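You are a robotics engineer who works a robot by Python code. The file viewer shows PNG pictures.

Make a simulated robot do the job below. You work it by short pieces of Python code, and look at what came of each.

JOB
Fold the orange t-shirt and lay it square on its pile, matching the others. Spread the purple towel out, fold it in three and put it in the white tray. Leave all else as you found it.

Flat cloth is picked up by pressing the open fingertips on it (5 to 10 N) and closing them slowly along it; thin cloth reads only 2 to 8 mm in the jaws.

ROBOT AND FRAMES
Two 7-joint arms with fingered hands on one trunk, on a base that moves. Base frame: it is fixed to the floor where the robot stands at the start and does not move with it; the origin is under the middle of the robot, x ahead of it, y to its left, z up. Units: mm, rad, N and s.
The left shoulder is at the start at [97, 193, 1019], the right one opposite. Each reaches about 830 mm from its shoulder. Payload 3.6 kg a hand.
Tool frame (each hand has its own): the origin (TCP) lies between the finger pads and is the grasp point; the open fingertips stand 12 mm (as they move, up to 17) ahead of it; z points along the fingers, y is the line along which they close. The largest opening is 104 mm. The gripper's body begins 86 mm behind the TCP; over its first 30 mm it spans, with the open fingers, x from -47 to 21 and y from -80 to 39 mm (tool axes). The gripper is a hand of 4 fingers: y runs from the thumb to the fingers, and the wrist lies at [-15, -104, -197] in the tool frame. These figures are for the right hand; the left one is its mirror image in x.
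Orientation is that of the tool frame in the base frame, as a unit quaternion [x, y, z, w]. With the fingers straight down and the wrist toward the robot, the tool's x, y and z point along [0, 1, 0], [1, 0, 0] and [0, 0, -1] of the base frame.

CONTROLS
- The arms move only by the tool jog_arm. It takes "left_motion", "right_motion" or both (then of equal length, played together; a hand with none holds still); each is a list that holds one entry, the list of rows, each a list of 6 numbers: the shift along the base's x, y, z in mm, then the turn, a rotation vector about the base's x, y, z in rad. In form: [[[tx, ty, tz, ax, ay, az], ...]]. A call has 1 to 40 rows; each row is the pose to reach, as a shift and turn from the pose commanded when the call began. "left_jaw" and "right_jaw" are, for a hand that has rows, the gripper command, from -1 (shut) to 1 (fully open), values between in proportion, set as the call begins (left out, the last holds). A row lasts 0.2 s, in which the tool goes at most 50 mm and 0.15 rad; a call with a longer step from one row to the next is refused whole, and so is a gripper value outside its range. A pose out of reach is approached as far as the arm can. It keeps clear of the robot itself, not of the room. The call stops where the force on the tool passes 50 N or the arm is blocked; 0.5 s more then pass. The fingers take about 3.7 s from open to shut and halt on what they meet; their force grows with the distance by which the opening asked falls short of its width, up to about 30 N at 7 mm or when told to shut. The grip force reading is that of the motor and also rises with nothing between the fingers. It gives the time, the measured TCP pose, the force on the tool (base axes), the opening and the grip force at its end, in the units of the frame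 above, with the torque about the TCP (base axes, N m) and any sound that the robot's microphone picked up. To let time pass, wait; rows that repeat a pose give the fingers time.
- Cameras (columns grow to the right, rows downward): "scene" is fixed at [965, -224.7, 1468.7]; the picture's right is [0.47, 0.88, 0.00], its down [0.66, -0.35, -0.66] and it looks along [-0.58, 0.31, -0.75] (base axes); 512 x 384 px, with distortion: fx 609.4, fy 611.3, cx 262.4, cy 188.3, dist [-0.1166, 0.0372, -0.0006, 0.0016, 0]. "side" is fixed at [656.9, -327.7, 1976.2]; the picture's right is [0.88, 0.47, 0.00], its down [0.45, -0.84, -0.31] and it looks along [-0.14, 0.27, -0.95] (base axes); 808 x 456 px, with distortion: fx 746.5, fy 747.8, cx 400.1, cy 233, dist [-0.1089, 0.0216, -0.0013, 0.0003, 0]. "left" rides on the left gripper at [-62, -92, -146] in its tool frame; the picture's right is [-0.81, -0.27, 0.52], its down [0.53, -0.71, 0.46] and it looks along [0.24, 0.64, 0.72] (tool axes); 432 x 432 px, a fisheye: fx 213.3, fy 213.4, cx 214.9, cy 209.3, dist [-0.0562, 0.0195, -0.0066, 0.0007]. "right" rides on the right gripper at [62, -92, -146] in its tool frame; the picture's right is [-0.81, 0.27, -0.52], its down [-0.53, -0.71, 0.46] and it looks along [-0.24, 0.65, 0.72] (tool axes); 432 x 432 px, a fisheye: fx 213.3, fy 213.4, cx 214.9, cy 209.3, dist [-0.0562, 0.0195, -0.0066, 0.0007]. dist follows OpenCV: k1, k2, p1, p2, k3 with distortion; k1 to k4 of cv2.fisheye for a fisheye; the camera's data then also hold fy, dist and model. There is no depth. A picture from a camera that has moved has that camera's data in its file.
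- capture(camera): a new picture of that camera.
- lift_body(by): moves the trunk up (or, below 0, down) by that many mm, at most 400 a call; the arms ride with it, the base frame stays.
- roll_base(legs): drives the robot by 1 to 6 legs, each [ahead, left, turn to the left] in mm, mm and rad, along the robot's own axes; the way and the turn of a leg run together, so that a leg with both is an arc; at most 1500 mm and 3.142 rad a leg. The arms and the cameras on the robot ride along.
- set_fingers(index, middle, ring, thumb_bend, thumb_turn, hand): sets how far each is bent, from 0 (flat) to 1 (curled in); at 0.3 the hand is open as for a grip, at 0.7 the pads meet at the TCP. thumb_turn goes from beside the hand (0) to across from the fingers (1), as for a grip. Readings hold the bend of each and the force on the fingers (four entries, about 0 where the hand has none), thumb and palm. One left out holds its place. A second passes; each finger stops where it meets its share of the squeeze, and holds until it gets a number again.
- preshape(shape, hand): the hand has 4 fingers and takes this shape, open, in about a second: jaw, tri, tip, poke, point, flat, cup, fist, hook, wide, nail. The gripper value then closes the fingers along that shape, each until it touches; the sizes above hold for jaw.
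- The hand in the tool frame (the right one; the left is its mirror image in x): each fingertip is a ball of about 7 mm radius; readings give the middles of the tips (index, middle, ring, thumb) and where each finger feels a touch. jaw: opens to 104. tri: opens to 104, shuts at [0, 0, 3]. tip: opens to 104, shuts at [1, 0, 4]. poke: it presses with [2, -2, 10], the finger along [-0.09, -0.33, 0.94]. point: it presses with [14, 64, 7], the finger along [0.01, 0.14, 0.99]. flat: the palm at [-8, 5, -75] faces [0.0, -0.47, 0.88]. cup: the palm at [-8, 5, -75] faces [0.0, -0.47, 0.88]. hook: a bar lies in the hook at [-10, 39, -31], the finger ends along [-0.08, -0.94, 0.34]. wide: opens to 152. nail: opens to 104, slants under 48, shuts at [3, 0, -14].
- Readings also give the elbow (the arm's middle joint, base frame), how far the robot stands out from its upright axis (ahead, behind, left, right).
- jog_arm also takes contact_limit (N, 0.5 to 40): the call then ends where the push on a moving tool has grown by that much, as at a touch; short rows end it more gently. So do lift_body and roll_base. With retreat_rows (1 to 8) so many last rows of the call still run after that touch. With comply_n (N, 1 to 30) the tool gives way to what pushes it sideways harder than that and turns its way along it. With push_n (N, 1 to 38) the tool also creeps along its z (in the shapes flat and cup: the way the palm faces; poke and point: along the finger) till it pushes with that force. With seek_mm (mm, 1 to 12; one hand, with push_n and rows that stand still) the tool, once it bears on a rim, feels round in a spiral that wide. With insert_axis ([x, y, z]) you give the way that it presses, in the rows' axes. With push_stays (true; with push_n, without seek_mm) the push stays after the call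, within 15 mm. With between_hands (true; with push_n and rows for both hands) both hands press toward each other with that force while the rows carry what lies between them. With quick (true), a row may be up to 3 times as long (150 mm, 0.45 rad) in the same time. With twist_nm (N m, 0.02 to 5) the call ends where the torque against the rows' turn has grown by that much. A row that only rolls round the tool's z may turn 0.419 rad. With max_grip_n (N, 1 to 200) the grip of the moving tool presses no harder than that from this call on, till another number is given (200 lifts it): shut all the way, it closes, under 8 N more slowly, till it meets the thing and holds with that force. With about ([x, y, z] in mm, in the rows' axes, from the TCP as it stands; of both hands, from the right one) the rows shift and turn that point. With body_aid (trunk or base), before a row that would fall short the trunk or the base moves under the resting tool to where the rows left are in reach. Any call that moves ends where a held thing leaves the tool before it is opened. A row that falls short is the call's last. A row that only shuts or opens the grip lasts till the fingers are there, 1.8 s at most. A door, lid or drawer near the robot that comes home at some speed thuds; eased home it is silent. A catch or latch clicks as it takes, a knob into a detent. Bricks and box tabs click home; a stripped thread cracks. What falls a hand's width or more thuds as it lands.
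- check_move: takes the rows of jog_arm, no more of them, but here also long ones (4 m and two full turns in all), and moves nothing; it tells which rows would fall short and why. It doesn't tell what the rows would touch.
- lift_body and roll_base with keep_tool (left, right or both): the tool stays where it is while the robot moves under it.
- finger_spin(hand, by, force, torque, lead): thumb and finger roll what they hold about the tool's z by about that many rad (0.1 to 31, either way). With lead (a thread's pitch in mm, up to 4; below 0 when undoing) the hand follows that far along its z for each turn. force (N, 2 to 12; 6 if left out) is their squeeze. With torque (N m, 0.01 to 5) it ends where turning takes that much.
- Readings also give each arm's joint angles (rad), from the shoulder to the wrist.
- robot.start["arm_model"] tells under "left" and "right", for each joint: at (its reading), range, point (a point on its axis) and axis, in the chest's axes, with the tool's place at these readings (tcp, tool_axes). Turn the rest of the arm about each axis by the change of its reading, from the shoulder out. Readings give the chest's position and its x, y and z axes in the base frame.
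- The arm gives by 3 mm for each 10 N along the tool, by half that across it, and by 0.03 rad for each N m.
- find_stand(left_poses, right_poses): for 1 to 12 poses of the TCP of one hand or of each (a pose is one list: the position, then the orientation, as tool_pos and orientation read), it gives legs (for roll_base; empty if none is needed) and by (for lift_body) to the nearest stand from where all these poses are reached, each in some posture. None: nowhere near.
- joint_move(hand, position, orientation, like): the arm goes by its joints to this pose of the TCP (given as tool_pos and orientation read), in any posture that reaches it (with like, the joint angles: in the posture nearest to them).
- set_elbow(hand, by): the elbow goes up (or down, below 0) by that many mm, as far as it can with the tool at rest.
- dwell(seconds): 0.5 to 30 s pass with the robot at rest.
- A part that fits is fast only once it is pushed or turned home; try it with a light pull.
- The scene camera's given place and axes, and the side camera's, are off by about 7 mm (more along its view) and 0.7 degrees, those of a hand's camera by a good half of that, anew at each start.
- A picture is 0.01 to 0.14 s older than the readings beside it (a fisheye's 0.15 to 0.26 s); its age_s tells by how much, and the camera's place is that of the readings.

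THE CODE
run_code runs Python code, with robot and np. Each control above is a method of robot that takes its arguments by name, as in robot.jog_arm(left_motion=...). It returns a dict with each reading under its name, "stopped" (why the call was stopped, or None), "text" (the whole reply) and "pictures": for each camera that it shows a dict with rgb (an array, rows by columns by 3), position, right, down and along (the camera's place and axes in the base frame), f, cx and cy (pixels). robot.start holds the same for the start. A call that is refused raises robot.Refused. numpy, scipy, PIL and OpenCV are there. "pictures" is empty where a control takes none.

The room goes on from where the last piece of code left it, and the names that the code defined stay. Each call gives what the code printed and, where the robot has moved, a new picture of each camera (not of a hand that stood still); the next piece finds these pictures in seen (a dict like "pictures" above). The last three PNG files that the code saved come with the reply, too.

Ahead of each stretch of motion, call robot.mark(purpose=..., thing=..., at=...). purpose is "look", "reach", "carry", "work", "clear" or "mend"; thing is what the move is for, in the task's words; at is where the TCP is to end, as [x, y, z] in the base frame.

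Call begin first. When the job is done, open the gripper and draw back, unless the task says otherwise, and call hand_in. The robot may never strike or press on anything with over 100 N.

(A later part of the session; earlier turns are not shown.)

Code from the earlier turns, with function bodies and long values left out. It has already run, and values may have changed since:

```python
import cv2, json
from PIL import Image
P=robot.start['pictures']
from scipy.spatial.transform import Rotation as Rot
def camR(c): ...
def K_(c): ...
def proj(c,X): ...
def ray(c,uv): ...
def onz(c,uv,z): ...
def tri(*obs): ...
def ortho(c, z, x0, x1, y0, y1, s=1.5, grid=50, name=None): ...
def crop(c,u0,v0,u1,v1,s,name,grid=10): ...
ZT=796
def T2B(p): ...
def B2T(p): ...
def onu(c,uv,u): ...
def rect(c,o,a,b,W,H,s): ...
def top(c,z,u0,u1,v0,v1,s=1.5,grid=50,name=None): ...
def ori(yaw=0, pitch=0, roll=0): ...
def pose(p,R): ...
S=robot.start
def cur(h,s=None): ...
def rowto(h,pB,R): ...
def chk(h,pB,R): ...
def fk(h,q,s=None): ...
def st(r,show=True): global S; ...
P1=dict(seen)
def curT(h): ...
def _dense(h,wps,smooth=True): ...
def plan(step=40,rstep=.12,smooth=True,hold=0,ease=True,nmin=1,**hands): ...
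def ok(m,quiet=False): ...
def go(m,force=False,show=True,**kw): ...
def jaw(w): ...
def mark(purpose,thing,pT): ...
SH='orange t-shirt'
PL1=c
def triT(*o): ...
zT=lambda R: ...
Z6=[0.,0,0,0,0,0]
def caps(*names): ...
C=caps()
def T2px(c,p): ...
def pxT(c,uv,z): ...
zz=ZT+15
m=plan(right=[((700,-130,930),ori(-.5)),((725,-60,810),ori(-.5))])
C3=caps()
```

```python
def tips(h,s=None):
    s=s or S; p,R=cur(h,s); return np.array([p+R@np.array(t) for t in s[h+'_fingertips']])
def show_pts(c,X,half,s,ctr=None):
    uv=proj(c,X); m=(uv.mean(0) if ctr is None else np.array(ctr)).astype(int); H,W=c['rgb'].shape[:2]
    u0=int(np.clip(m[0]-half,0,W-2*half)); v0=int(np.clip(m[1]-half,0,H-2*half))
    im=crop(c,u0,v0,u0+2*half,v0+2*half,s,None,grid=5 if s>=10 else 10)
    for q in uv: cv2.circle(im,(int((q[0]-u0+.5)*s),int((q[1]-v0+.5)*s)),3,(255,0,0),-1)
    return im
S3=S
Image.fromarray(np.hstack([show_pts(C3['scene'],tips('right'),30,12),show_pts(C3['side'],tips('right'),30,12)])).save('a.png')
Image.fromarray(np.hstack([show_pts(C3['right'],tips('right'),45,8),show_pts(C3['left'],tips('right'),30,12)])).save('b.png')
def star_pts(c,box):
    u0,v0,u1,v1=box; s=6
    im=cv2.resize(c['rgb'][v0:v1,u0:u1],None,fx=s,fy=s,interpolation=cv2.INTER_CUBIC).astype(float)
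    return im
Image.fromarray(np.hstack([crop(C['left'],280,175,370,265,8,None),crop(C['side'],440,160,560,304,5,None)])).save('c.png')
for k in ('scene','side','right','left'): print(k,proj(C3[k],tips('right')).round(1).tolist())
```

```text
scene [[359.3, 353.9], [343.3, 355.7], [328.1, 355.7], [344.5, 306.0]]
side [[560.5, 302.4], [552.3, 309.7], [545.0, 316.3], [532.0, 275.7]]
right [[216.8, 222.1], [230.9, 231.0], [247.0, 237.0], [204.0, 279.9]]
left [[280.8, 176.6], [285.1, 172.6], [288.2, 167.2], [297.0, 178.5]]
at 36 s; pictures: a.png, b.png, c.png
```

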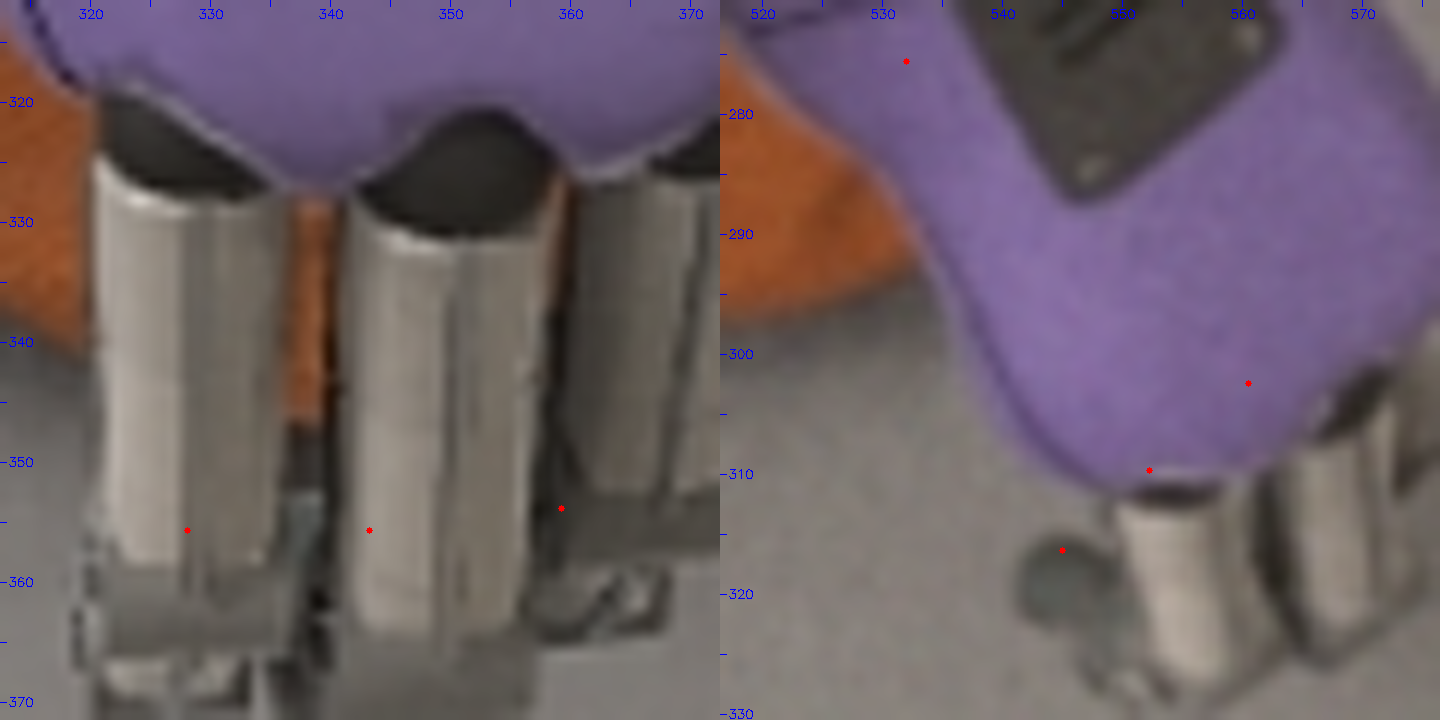

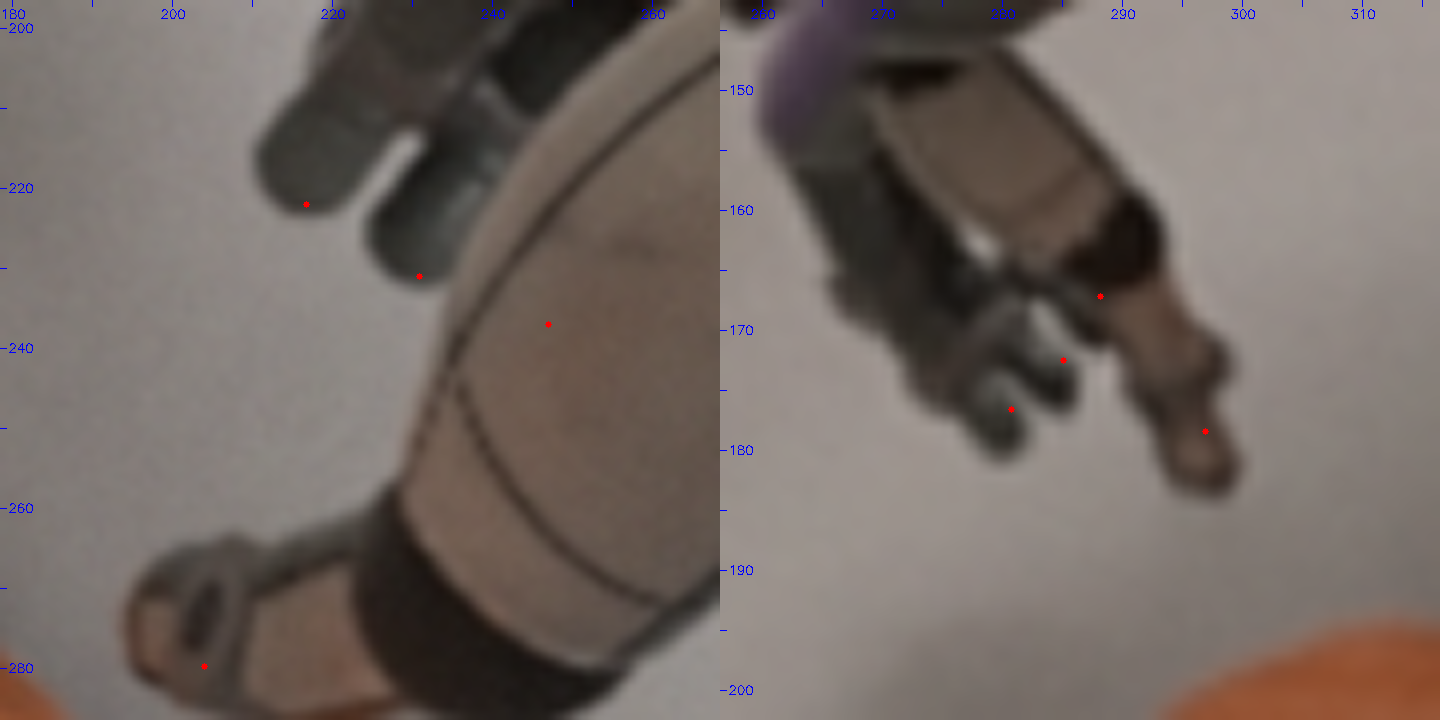

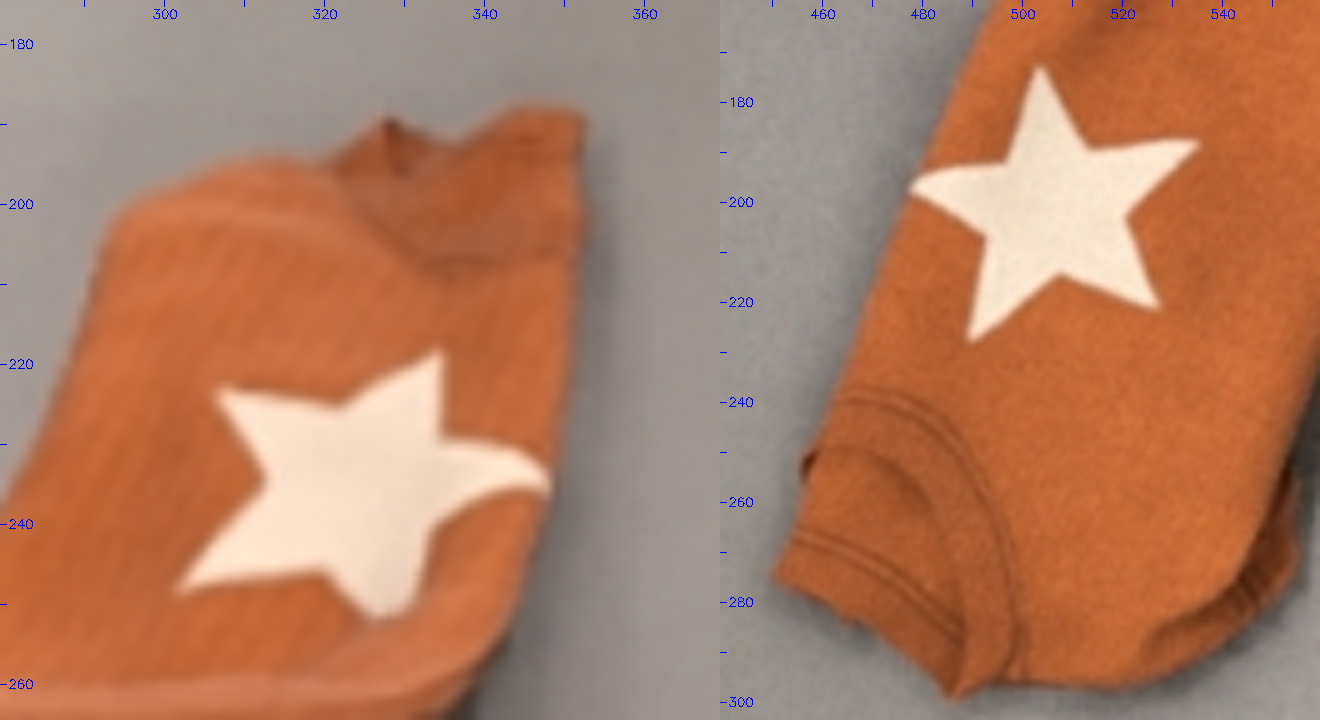

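```python
from scipy.optimize import least_squares
CAMS=['scene','side','left','right']
CAL={k:np.zeros(6) for k in CAMS}
def corr(c,name,par=None):
    par=CAL[name] if par is None else par
    c0=c.get('raw',c); R=camR(c0); R2=Rot.from_rotvec(par[:3]).as_matrix()@R
    d=dict(c0); d['raw']=c0; d['position']=c0['position']+R.T@par[3:]; d['right'],d['down'],d['along']=R2
    return d
FE=[ # each feature: list of (camname,cam,uv)
 [('scene',C['scene'],(336,255.3)),('side',C['side'],(489.1,228.1)),('left',C['left'],(334.6,218.3)),('right',C['right'],(46.3,173.3)),('right',C3['right'],(118,374))],
 [('scene',C['scene'],(381.3,265.3)),('side',C['side'],(527.7,221.5)),('left',C['left'],(306.5,223)),('right',C['right'],(54,149.7)),('right',C3['right'],(81.3,319.9))],
 [('scene',C['scene'],(412.3,240.8)),('side',C['side'],(535.7,187.9)),('left',C['left'],(301.5,248.9)),('right',C['right'],(40,140.8)),('right',C3['right'],(18,319))],
 [('scene',C['scene'],(385.3,210.5)),('side',C['side'],(503.5,172.3)),('right',C['right'],(23.5,152.5))],
 [('scene',C['scene'],(281.8,323.5)),('side',C['side'],(485.9,299.3)),('left',C['left'],(328.3,189.4)),('right',C['right'],(84,190.5)),('right',C3['right'],(210.1,328.7))],
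 [('scene',C['scene'],(261,278)),('side',C['side'],(449.9,274.9)),('left',C['left'],(352.4,188.5)),('right',C['right'],(63.2,206.3)),('right',C3['right'],(211,382))],
 [('side',P['side'],(430.5,285)),('scene',P['scene'],(227.5,263)),('left',P['left'],(371,213.5)),('left',PL1,(257,253)),('right',P['right'],(80,110))],
 [('side',P['side'],(392,306)),('scene',P['scene'],(171,258)),('left',P['left'],(406,210)),('left',PL1,(305,225))],
 [('side',P['side'],(370,383)),('scene',P['scene'],(97,330)),('right',P['right'],(138,175))],
]
tp=tips('right',S3)
KN=[('right',C3['right'],(217.3,216.3),tp[0]),('right',C3['right'],(231,225.5),tp[1]),('right',C3['right'],(201,274.5),tp[3]),
    ('left',C3['left'],(279.3,178.3),tp[0]),('left',C3['left'],(283.8,174.5),tp[1]),('left',C3['left'],(296.3,180.5),tp[3]),('side',C3['side'],(545,319),tp[2])]
def edge_pts(c,u,vs,z=ZT,w=7):
    out=[]; g=cv2.GaussianBlur(c['rgb'].astype(np.float32).mean(2),(0,0),.8)
    for v in vs:
        a=T2px(c,(u,v,z)); t=T2px(c,(u,v+5,z))-a; t/=np.linalg.norm(t); n=np.array([-t[1],t[0]])
        if (T2px(c,(u+5,v,z))-a)@n<0: n=-n
        ss=np.arange(-w,w+.01,.25); pts=(a+ss[:,None,None]*n+np.arange(-3,4)[None,:,None]*t).astype(np.float32)
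        if pts.min()<1 or pts[...,0].max()>g.shape[1]-2 or pts[...,1].max()>g.shape[0]-2: continue
        pr=cv2.remap(g,pts[...,0],pts[...,1],cv2.INTER_LINEAR).mean(1); d=np.gradient(pr); i=np.argmax(d)
        if d[i]>1: out.append(a+ss[i]*n)
    return out
ED=[]
for nm,c,vs in [('side',C['side'],[-330,-250,-150,0,100,200,300]),('scene',P['scene'],[-380,-300,0,100,150]),('left',P1['left'],[0,100,200]),('left',PL1,[-600,-450,-300,-150,-50]),('right',P1['right'],[-700,-600,-500,-400,-300,-200,-100,0])]:
    e=edge_pts(c,413,vs); ED+=[(nm,c,q) for q in e]; print(nm,len(e))
def calib(zprior=(796,15)):
    X0=[tri(*[(c,uv) for n,c,uv in f])[0] for f in FE]
    def res(x):
        par={k:x[6*i:6*i+6]*np.r_[[.01]*3,[5]*3] for i,k in enumerate(CAMS)}; r=[]
        for k in CAMS:
            sg=(.008,5) if k in('scene','side') else (.006,3)
            r+=list(par[k][:3]/sg[0])+list(par[k][3:]/sg[1])
        zt,u0,sl=x[24:27]; r.append((zt-zprior[0])/zprior[1])
        for j,f in enumerate(FE):
            for n,c,uv in f: r+=list((proj(corr(c,n,par[n]),x[27+3*j:30+3*j])-uv)/.8)
        for n,c,uv,X in KN: r+=list((proj(corr(c,n,par[n]),X)-uv)/1.5)
        for n,c,uv in ED:
            p=B2T(onz(corr(c,n,par[n]),uv,zt)); r.append((p[0]-u0-sl*p[1]/1000)/2)
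        return np.array(r)
    o=least_squares(res,np.r_[np.zeros(24),796,413,0,np.ravel(X0)],loss='soft_l1')
    for i,k in enumerate(CAMS): CAL[k]=o.x[6*i:6*i+6]*np.r_[[.01]*3,[5]*3]; print(k,CAL[k].round(4))
    print('table',o.x[24:27],'rms',np.sqrt(np.mean(o.fun**2)),'max',np.abs(o.fun).max()); print([B2T(p).round(1).tolist() for p in o.x[27:].reshape(-1,3)])
calib()
def caps(*names):
    return {n:corr(robot.capture(camera=n)['pictures'][n],n) for n in (names or ('scene','side','left','right'))}
Cc={k:corr(v,k) for k,v in C.items()}; r3=corr(C3['right'],'right')
print('seam at edge',triT((Cc['side'],(547,280.5)),(r3,(147,259)),(Cc['scene'],(367,341))))
print('sleeve bend',triT((Cc['side'],(554.5,271)),(r3,(131,253)),(Cc['scene'],(385,342))))
```

```text
side 7
scene 5
left 3
left 4
right 7
scene [-0.0037 -0.0071 -0.0108  1.2686 -1.8254 -0.3395]
side [-2.9000e-03  4.0000e-04 -1.7000e-03 -4.0900e-01 -1.0514e+00 -2.7656e+00]
left [-0.0025 -0.0052  0.0073 -1.8054 -1.1832 -1.218 ]
right [0.0074 0.0049 0.0046 0.6989 3.6777 0.593 ]
table [798.14537987 408.12108233   1.18923999] rms 1.0202172759440706 max 7.742665530549231
[[609.3, -3.3, 816.7], [664.8, 20.9, 836.9], [660.0, 83.5, 833.3], [602.4, 89.7, 835.2], [641.3, -116.5, 805.1], [574.6, -100.0, 809.6], [552.5, -135.2, 847.3], [506.8, -188.2, 850.8], [513.5, -305.2, 804.6]]
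seam at edge (array([725.1, -53.6, 812.3]), [1.8, 1.8, 1.5])
sleeve bend (array([734.2, -34.9, 807.1]), [1.6, 1.4, 2.0])
at 36 s; pictures: none, as the robot has not moved
```

```python
ZT=798
Rg=ori(-.65,-.33); g=np.array([714,-55,825.])
mark('reach',SH,g)
m=plan(step=20,right=[((719,-62,850),ori(-.62,-.22)),(g,Rg)])
go(m,contact_limit=4)
c=caps('right','left')
r=st(robot.jog_arm(right_motion=[[Z6]*2],right_jaw=-1))
c2=caps('right','left')
Image.fromarray(np.hstack([crop(c['right'],120,170,280,330,5,None),crop(c2['right'],120,170,280,330,5,None)])).save('a.png')
print(r['right_fingertips'])
```

```text
left T [ 629.8  230.2 1030. ] F [ 0.2 -0.   0. ] w 0.0 g 29.6 ff [0.0, 0.0, 0.0, 0.0, 0.0, 0.1]
right T [714.  -54.6 824.8] F [-0.2  0.  -0.1] w 43.9 g 0.1 ff [0.0, 0.1, 0.0, 0.0, 0.0, 0.0]
t 39.3 base [103.3, 14.8, 0.141] chest [155.1, 21.3, 1172.8] [-397.0, 140.0]
left T [ 629.8  230.2 1030. ] F [ 0.2  0.3 -0.1] w 0.0 g 30.6 ff [0.0, 0.1, 0.0, 0.1, 0.1, 0.1]
right T [714.1 -54.5 825.2] F [-0.3  0.1  0.2] w 0.0 g 30.2 ff [0.1, 0.0, 0.1, 0.0, 0.1, 0.0]
t 42.2 base [103.3, 14.8, 0.141] chest [155.1, 21.3, 1172.8] [-397.0, 140.0]
[[7.2, 3.5, 4.6], [-10.0, -5.0, 1.2], [-26.8, -1.5, 1.1], [-0.3, -3.3, 1.9]]
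at 42 s; pictures: scene, right, side, a.png
```

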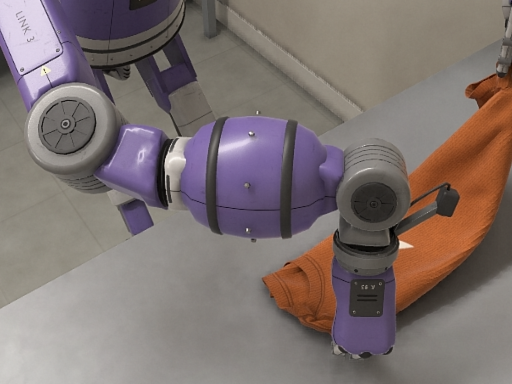

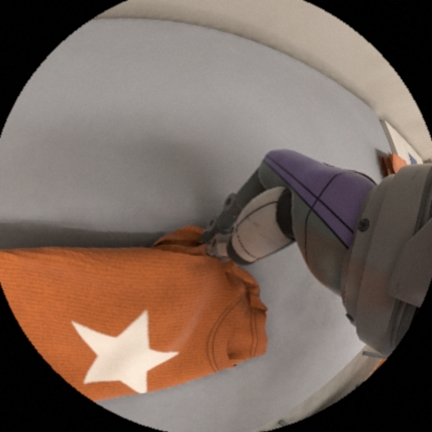

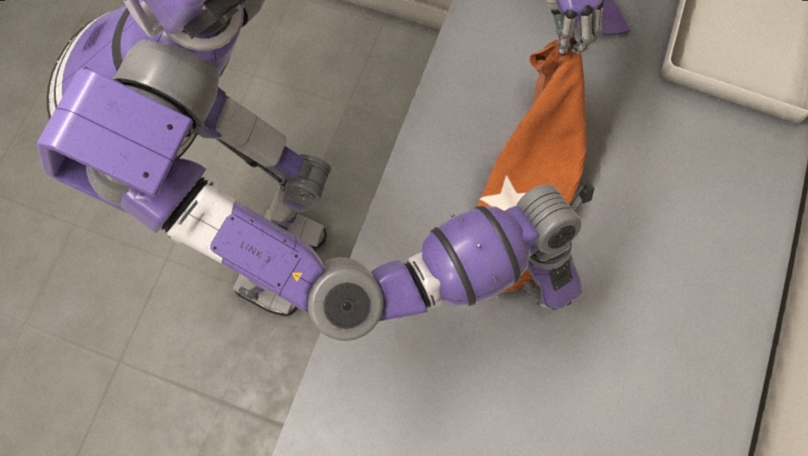

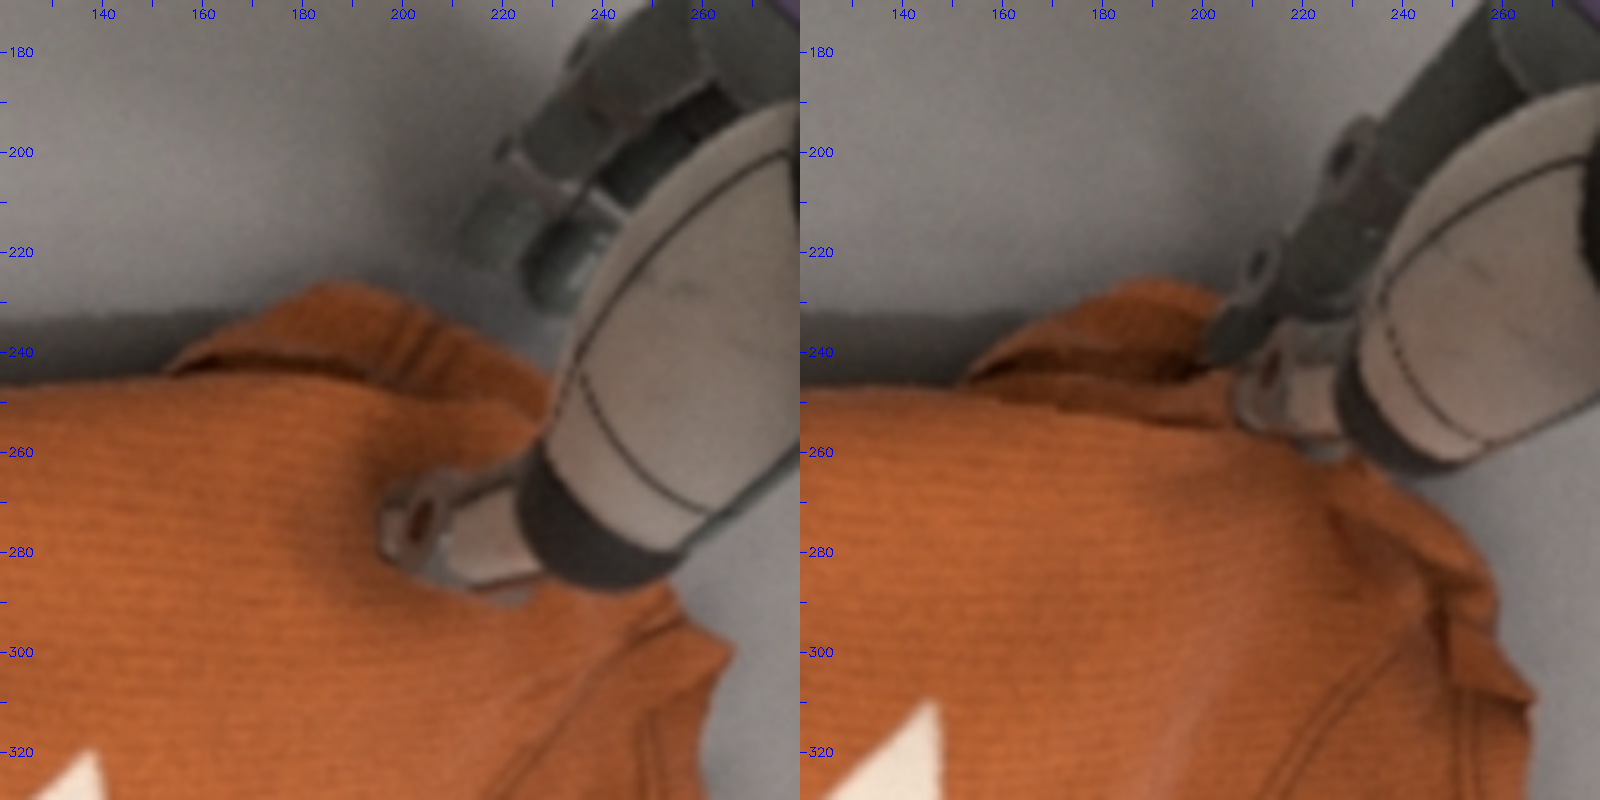

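```python
mark('work',SH,(714,-62,865))
go(plan(step=20,right=[((714,-62,865),ori(-.55,-.2))]))
c2=caps('right','left')
Image.fromarray(np.hstack([crop(c2['right'],100,170,280,350,5,None),crop(c2['left'],230,120,380,270,6,None)])).save('a.png')
```

```text
left T [ 629.8  230.2 1030. ] F [ 0.2  0.2 -0.2] w 0.0 g 30.4 ff [0.0, 0.0, 0.1, 0.0, 0.0, 0.1]
right T [714.2 -63.  864.8] F [-0.2  0.1 -0.2] w 0.0 g 29.9 ff [0.0, 0.0, 0.0, 0.0, 0.0, 0.0]
t 43.8 base [103.3, 14.8, 0.141] chest [155.1, 21.2, 1173.0] [-397.0, 140.0]
at 44 s; pictures: scene, right, side, a.png
```

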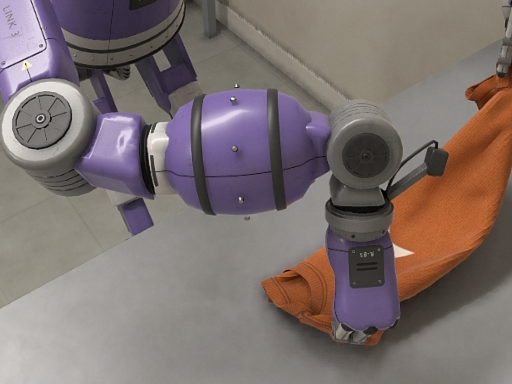

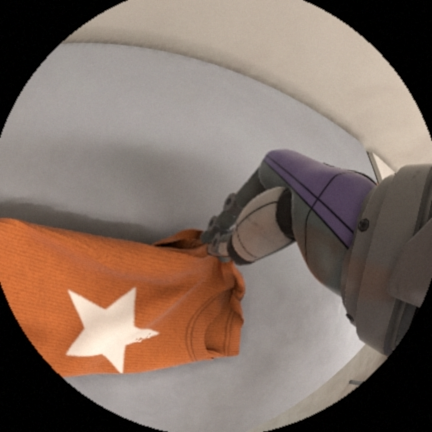

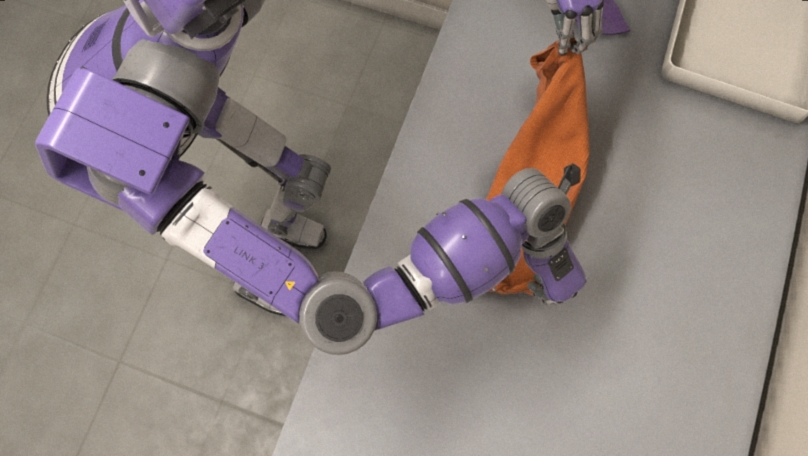

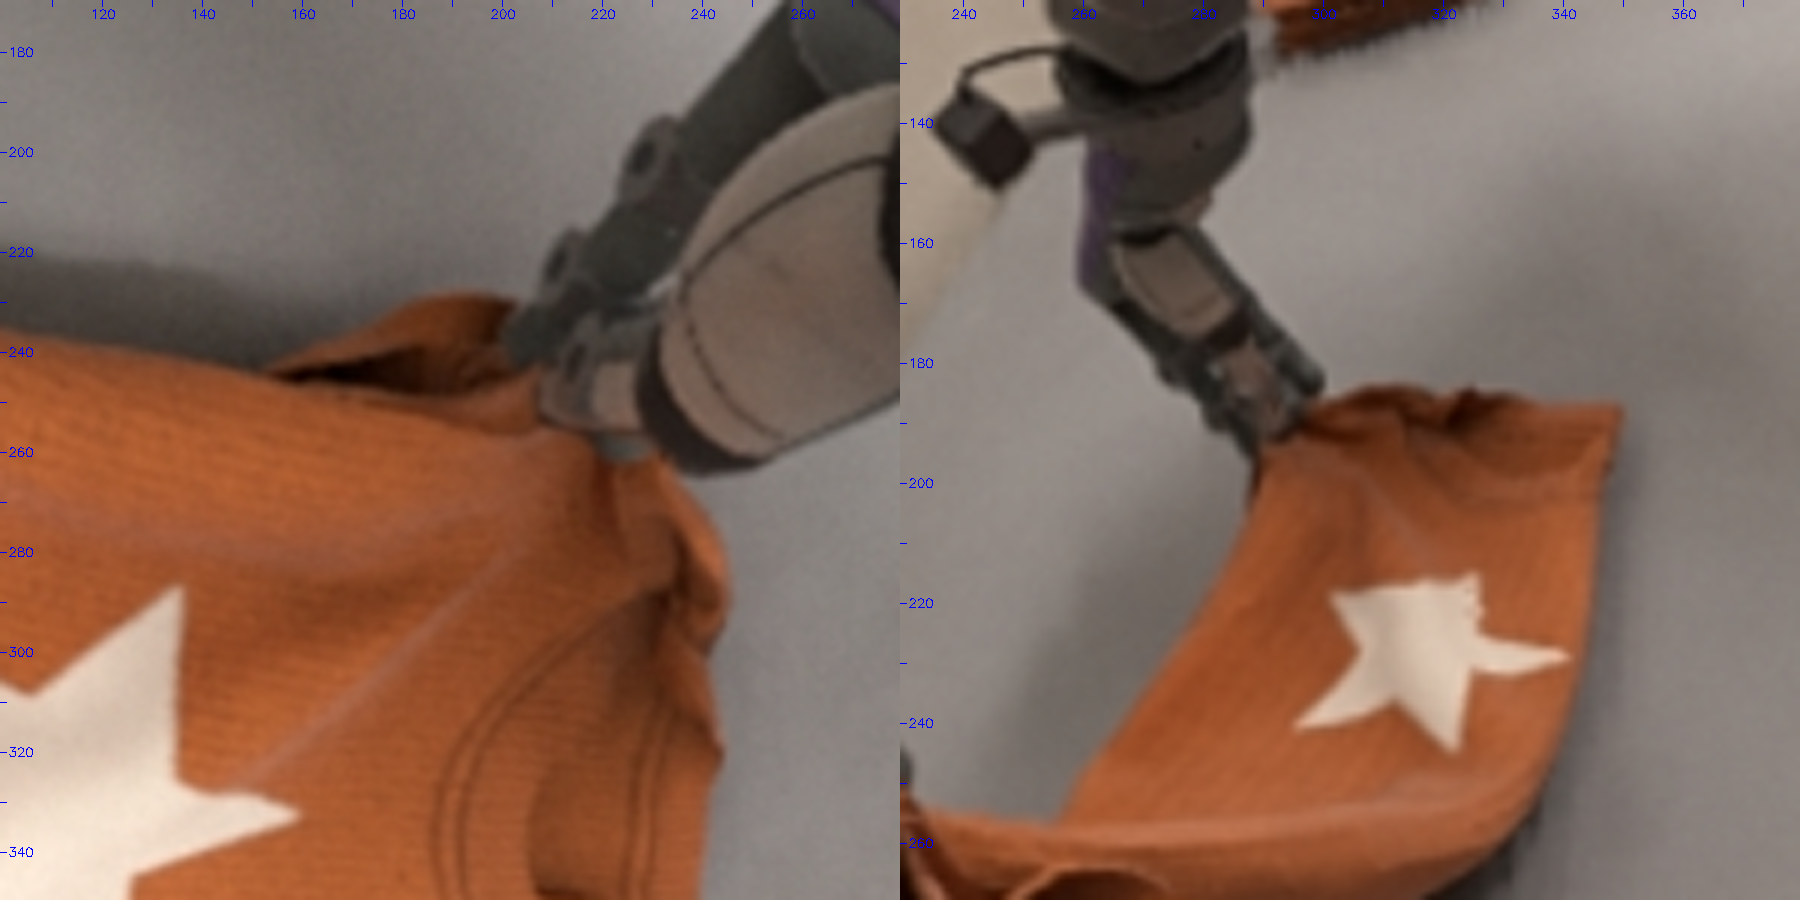

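```python
mark('work',SH,(520,-70,935))
m=plan(step=30,right=[((670,-68,925),ori(-.15,0)),((590,-72,958),ori(.45,0.1)),((520,-70,935),ori(1.0,0.1))],
       left=[((635,265,980),ori(-.9,.35)),((645,300,925),ori(-.9,.3)),((655,330,865),ori(-.9,.25))])
go(m)
C=caps()
top(C['side'],ZT+12,400,900,-300,400,2,50,'b.png')
```

```text
left T [654.8 329.9 864.6] F [-0.9 -2.2  0.4] w 0.0 g 30.7 ff [0.1, 0.1, 0.1, 0.0, 0.0, 0.0]
right T [519.8 -68.6 934.6] F [ 0.7  2.1 -0.8] w 0.0 g 30.5 ff [0.0, 0.1, 0.0, 0.1, 0.0, 0.0]
t 47.7 base [103.3, 14.8, 0.141] chest [155.0, 21.4, 1173.5] [-397.0, 140.0]
at 48 s; pictures: scene, right, left, side, b.png
```

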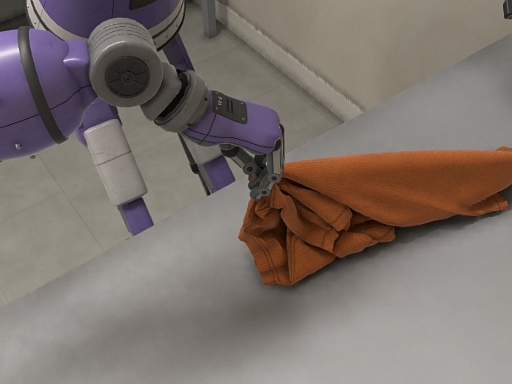

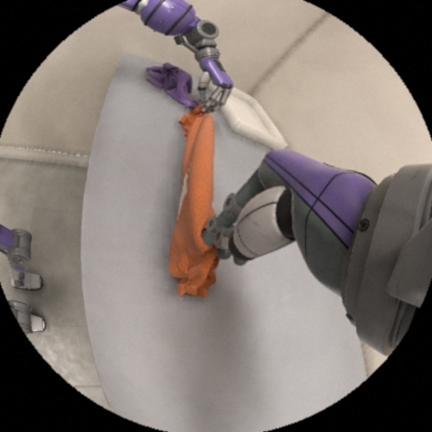

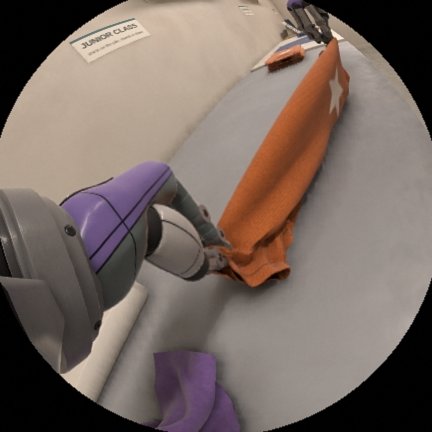

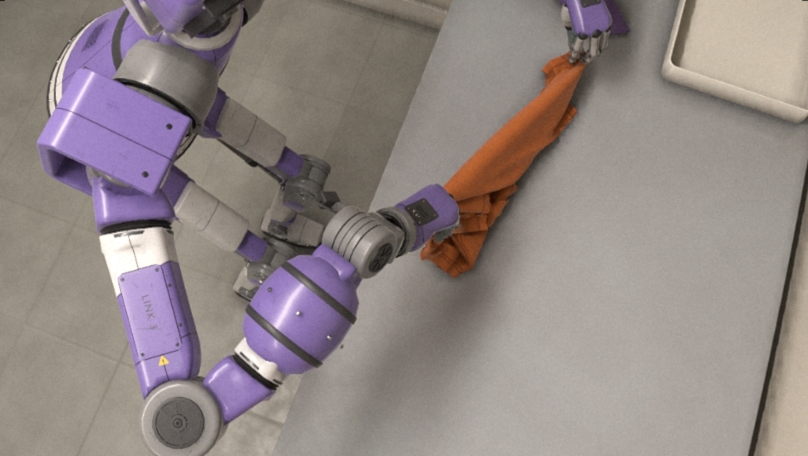

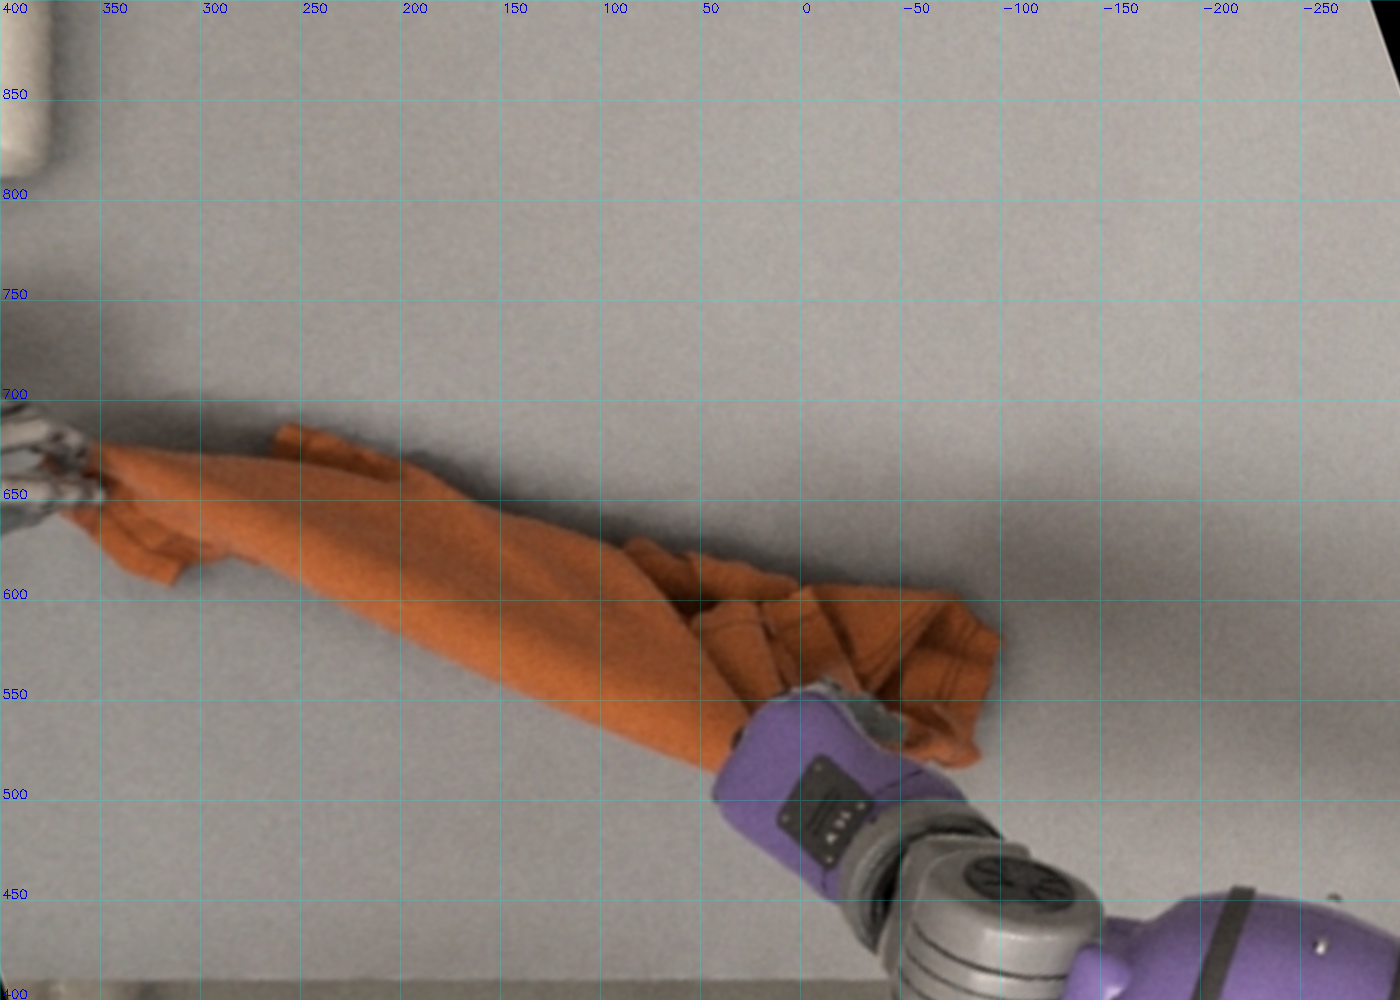

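```python
crop(C['scene'],225,140,410,300,8,'a.png')
Image.fromarray(np.hstack([crop(C['right'],150,180,260,310,7,None),crop(C['side'],405,165,535,295,7,None)])).save('b.png')
```

```text
at 48 s; pictures: a.png, b.png
```

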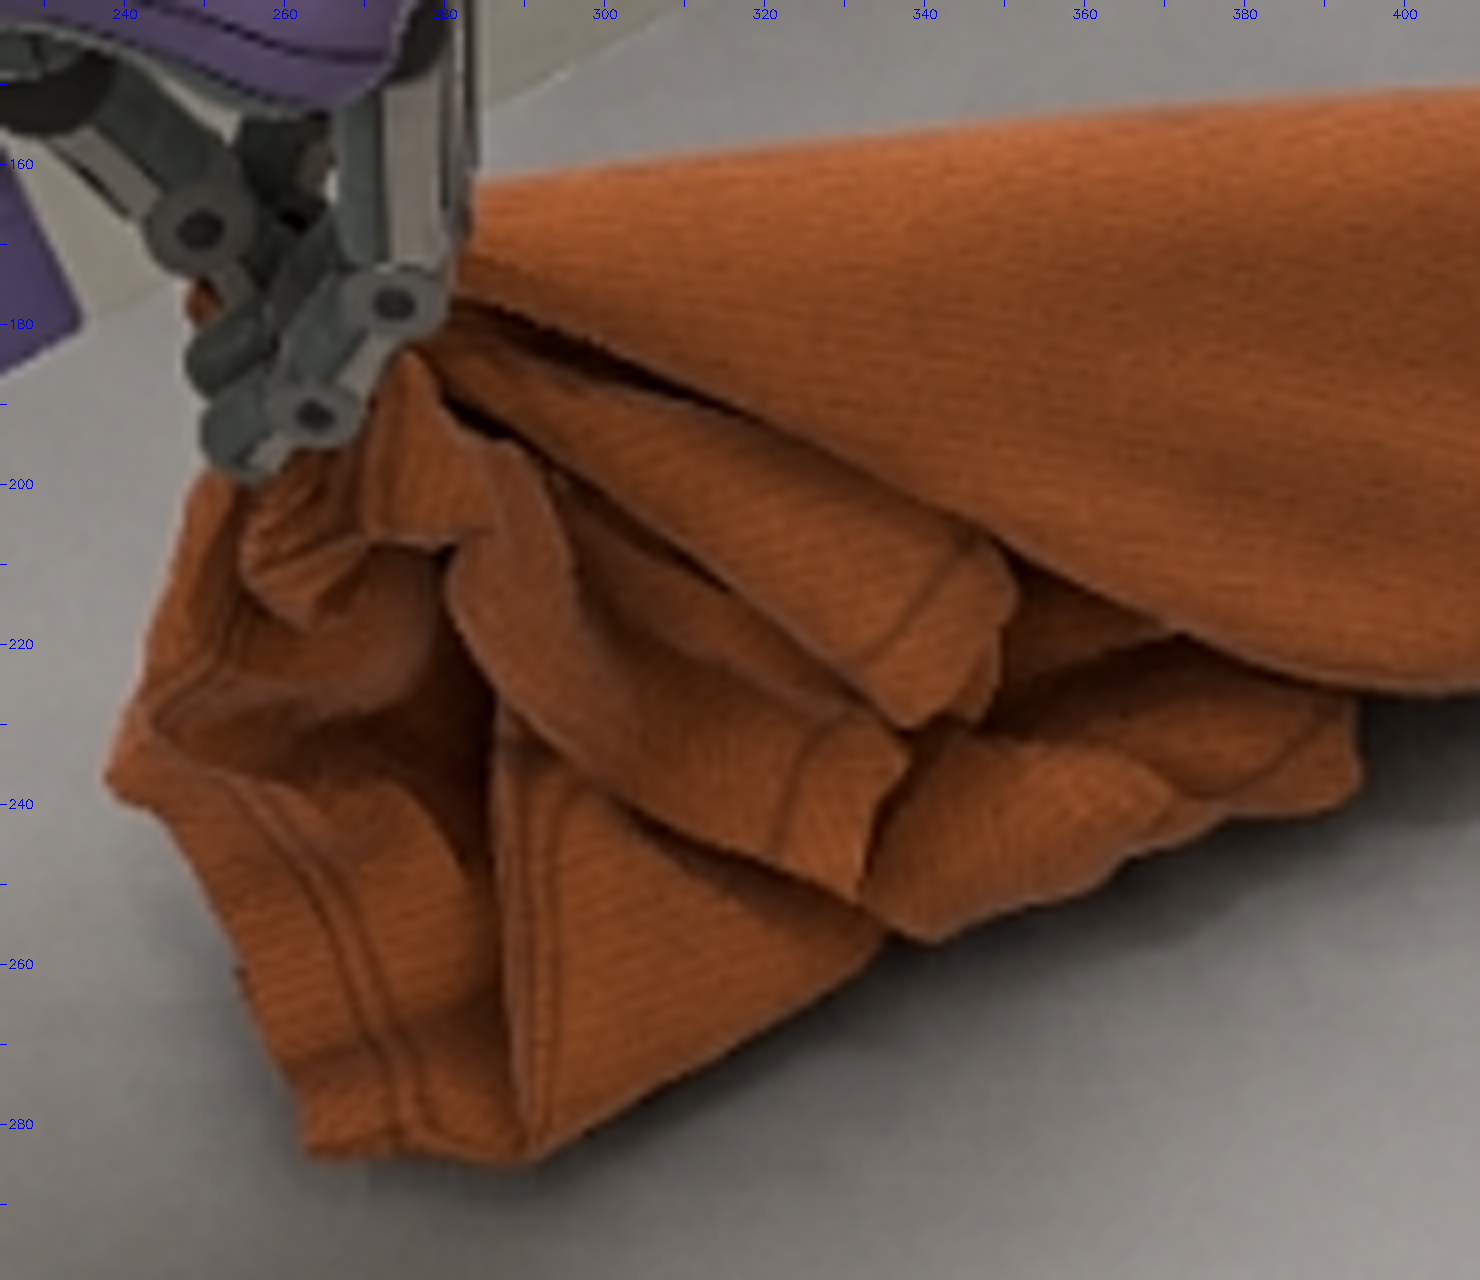

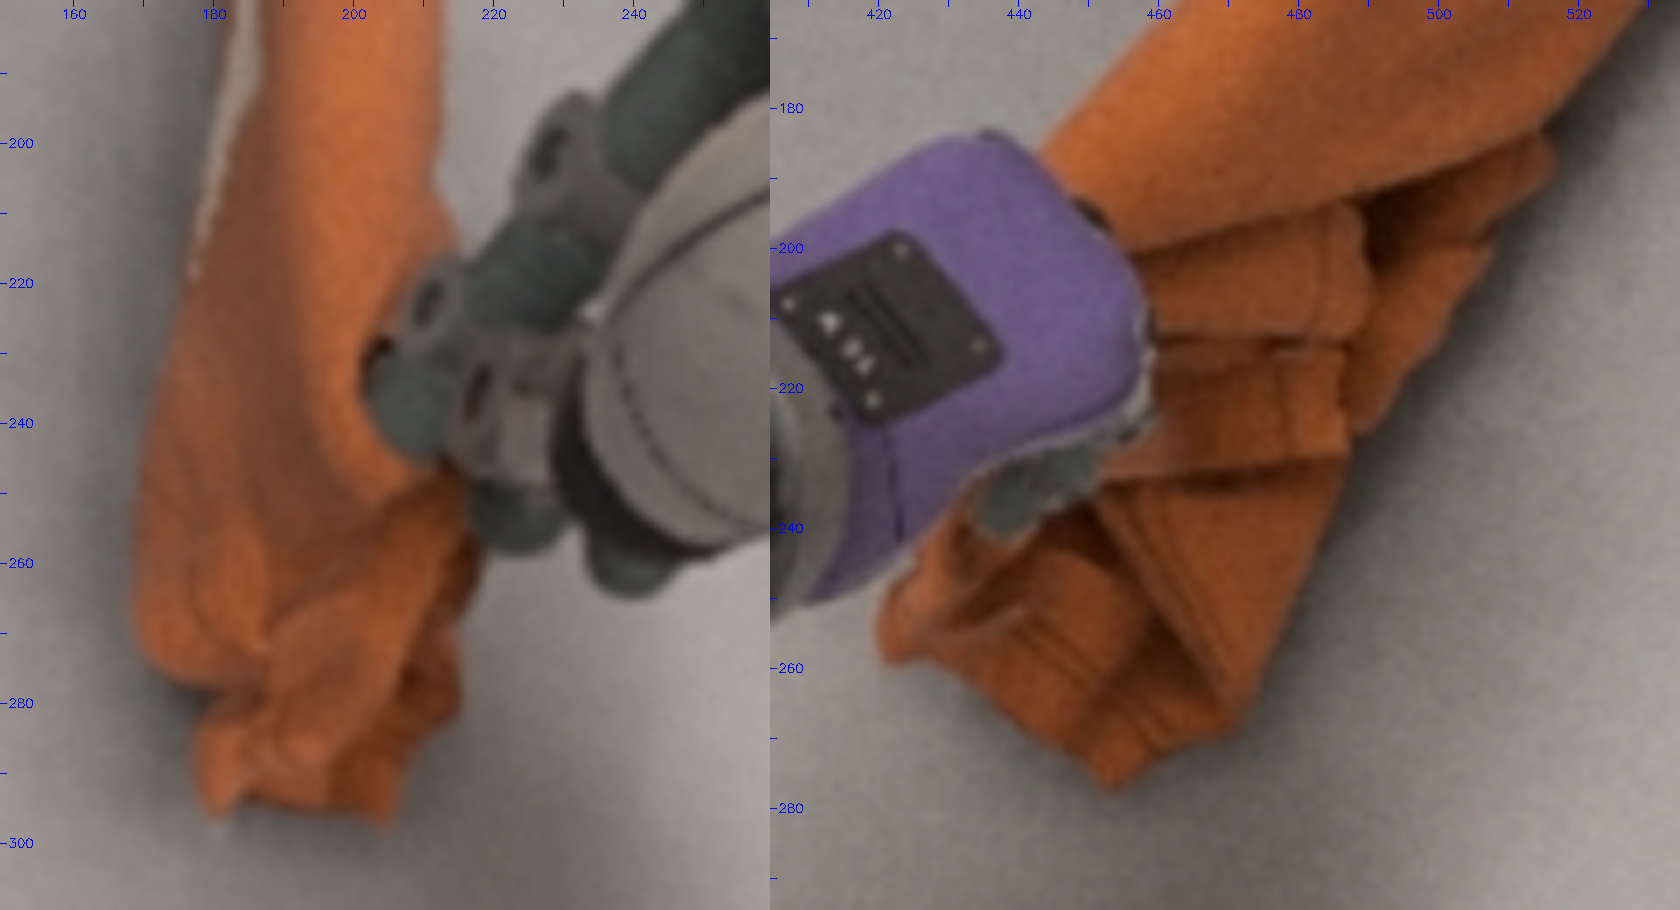

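```python
mark('clear',SH,(655,330,865))
st(robot.jog_arm(left_motion=[[Z6]],left_jaw=jaw(46)))
mark('work',SH,(700,-110,1180))
m=plan(step=35,right=[((560,-85,1010),ori(1.05,0.15)),((700,-110,1180),ori(1.2,0.4))],
       left=[((665,335,945),ori(-.9,.25)),((740,250,1020),ori(-1.0,.25))])
go(m)
robot.dwell(seconds=1)
C=caps()
crop(C['scene'],230,60,512,384,3,'a.png')
crop(C['left'],200,80,420,320,5,'b.png')
```

```text
left T [654.8 330.2 864.7] F [0.1 0.1 0.1] w 47.1 g 0.1 ff [0.0, 0.0, 0.0, 0.0, 0.0, 0.0]
right T [519.9 -69.2 934.9] F [-0.1 -0.1  0. ] w 0.0 g 30.2 ff [0.0, 0.0, 0.0, 0.1, 0.0, 0.1]
t 49.5 base [103.3, 14.8, 0.141] chest [155.0, 21.3, 1173.5] [-397.0, 140.0]
left T [ 740.3  249.7 1020. ] F [0. 0. 0.] w 46.9 g 0.0 ff [0.1, 0.0, 0.1, 0.0, 0.0, 0.0]
right T [ 699.5 -110.2 1180.6] F [-0.2  0.   0. ] w 0.0 g 2.9 ff [0.1, 0.0, 0.1, 0.0, 0.1, 0.0]
t 52.2 base [103.3, 14.8, 0.141] chest [155.0, 21.3, 1173.6] [-397.0, 140.0]
at 53 s; pictures: scene, right, left, side, a.png, b.png
```

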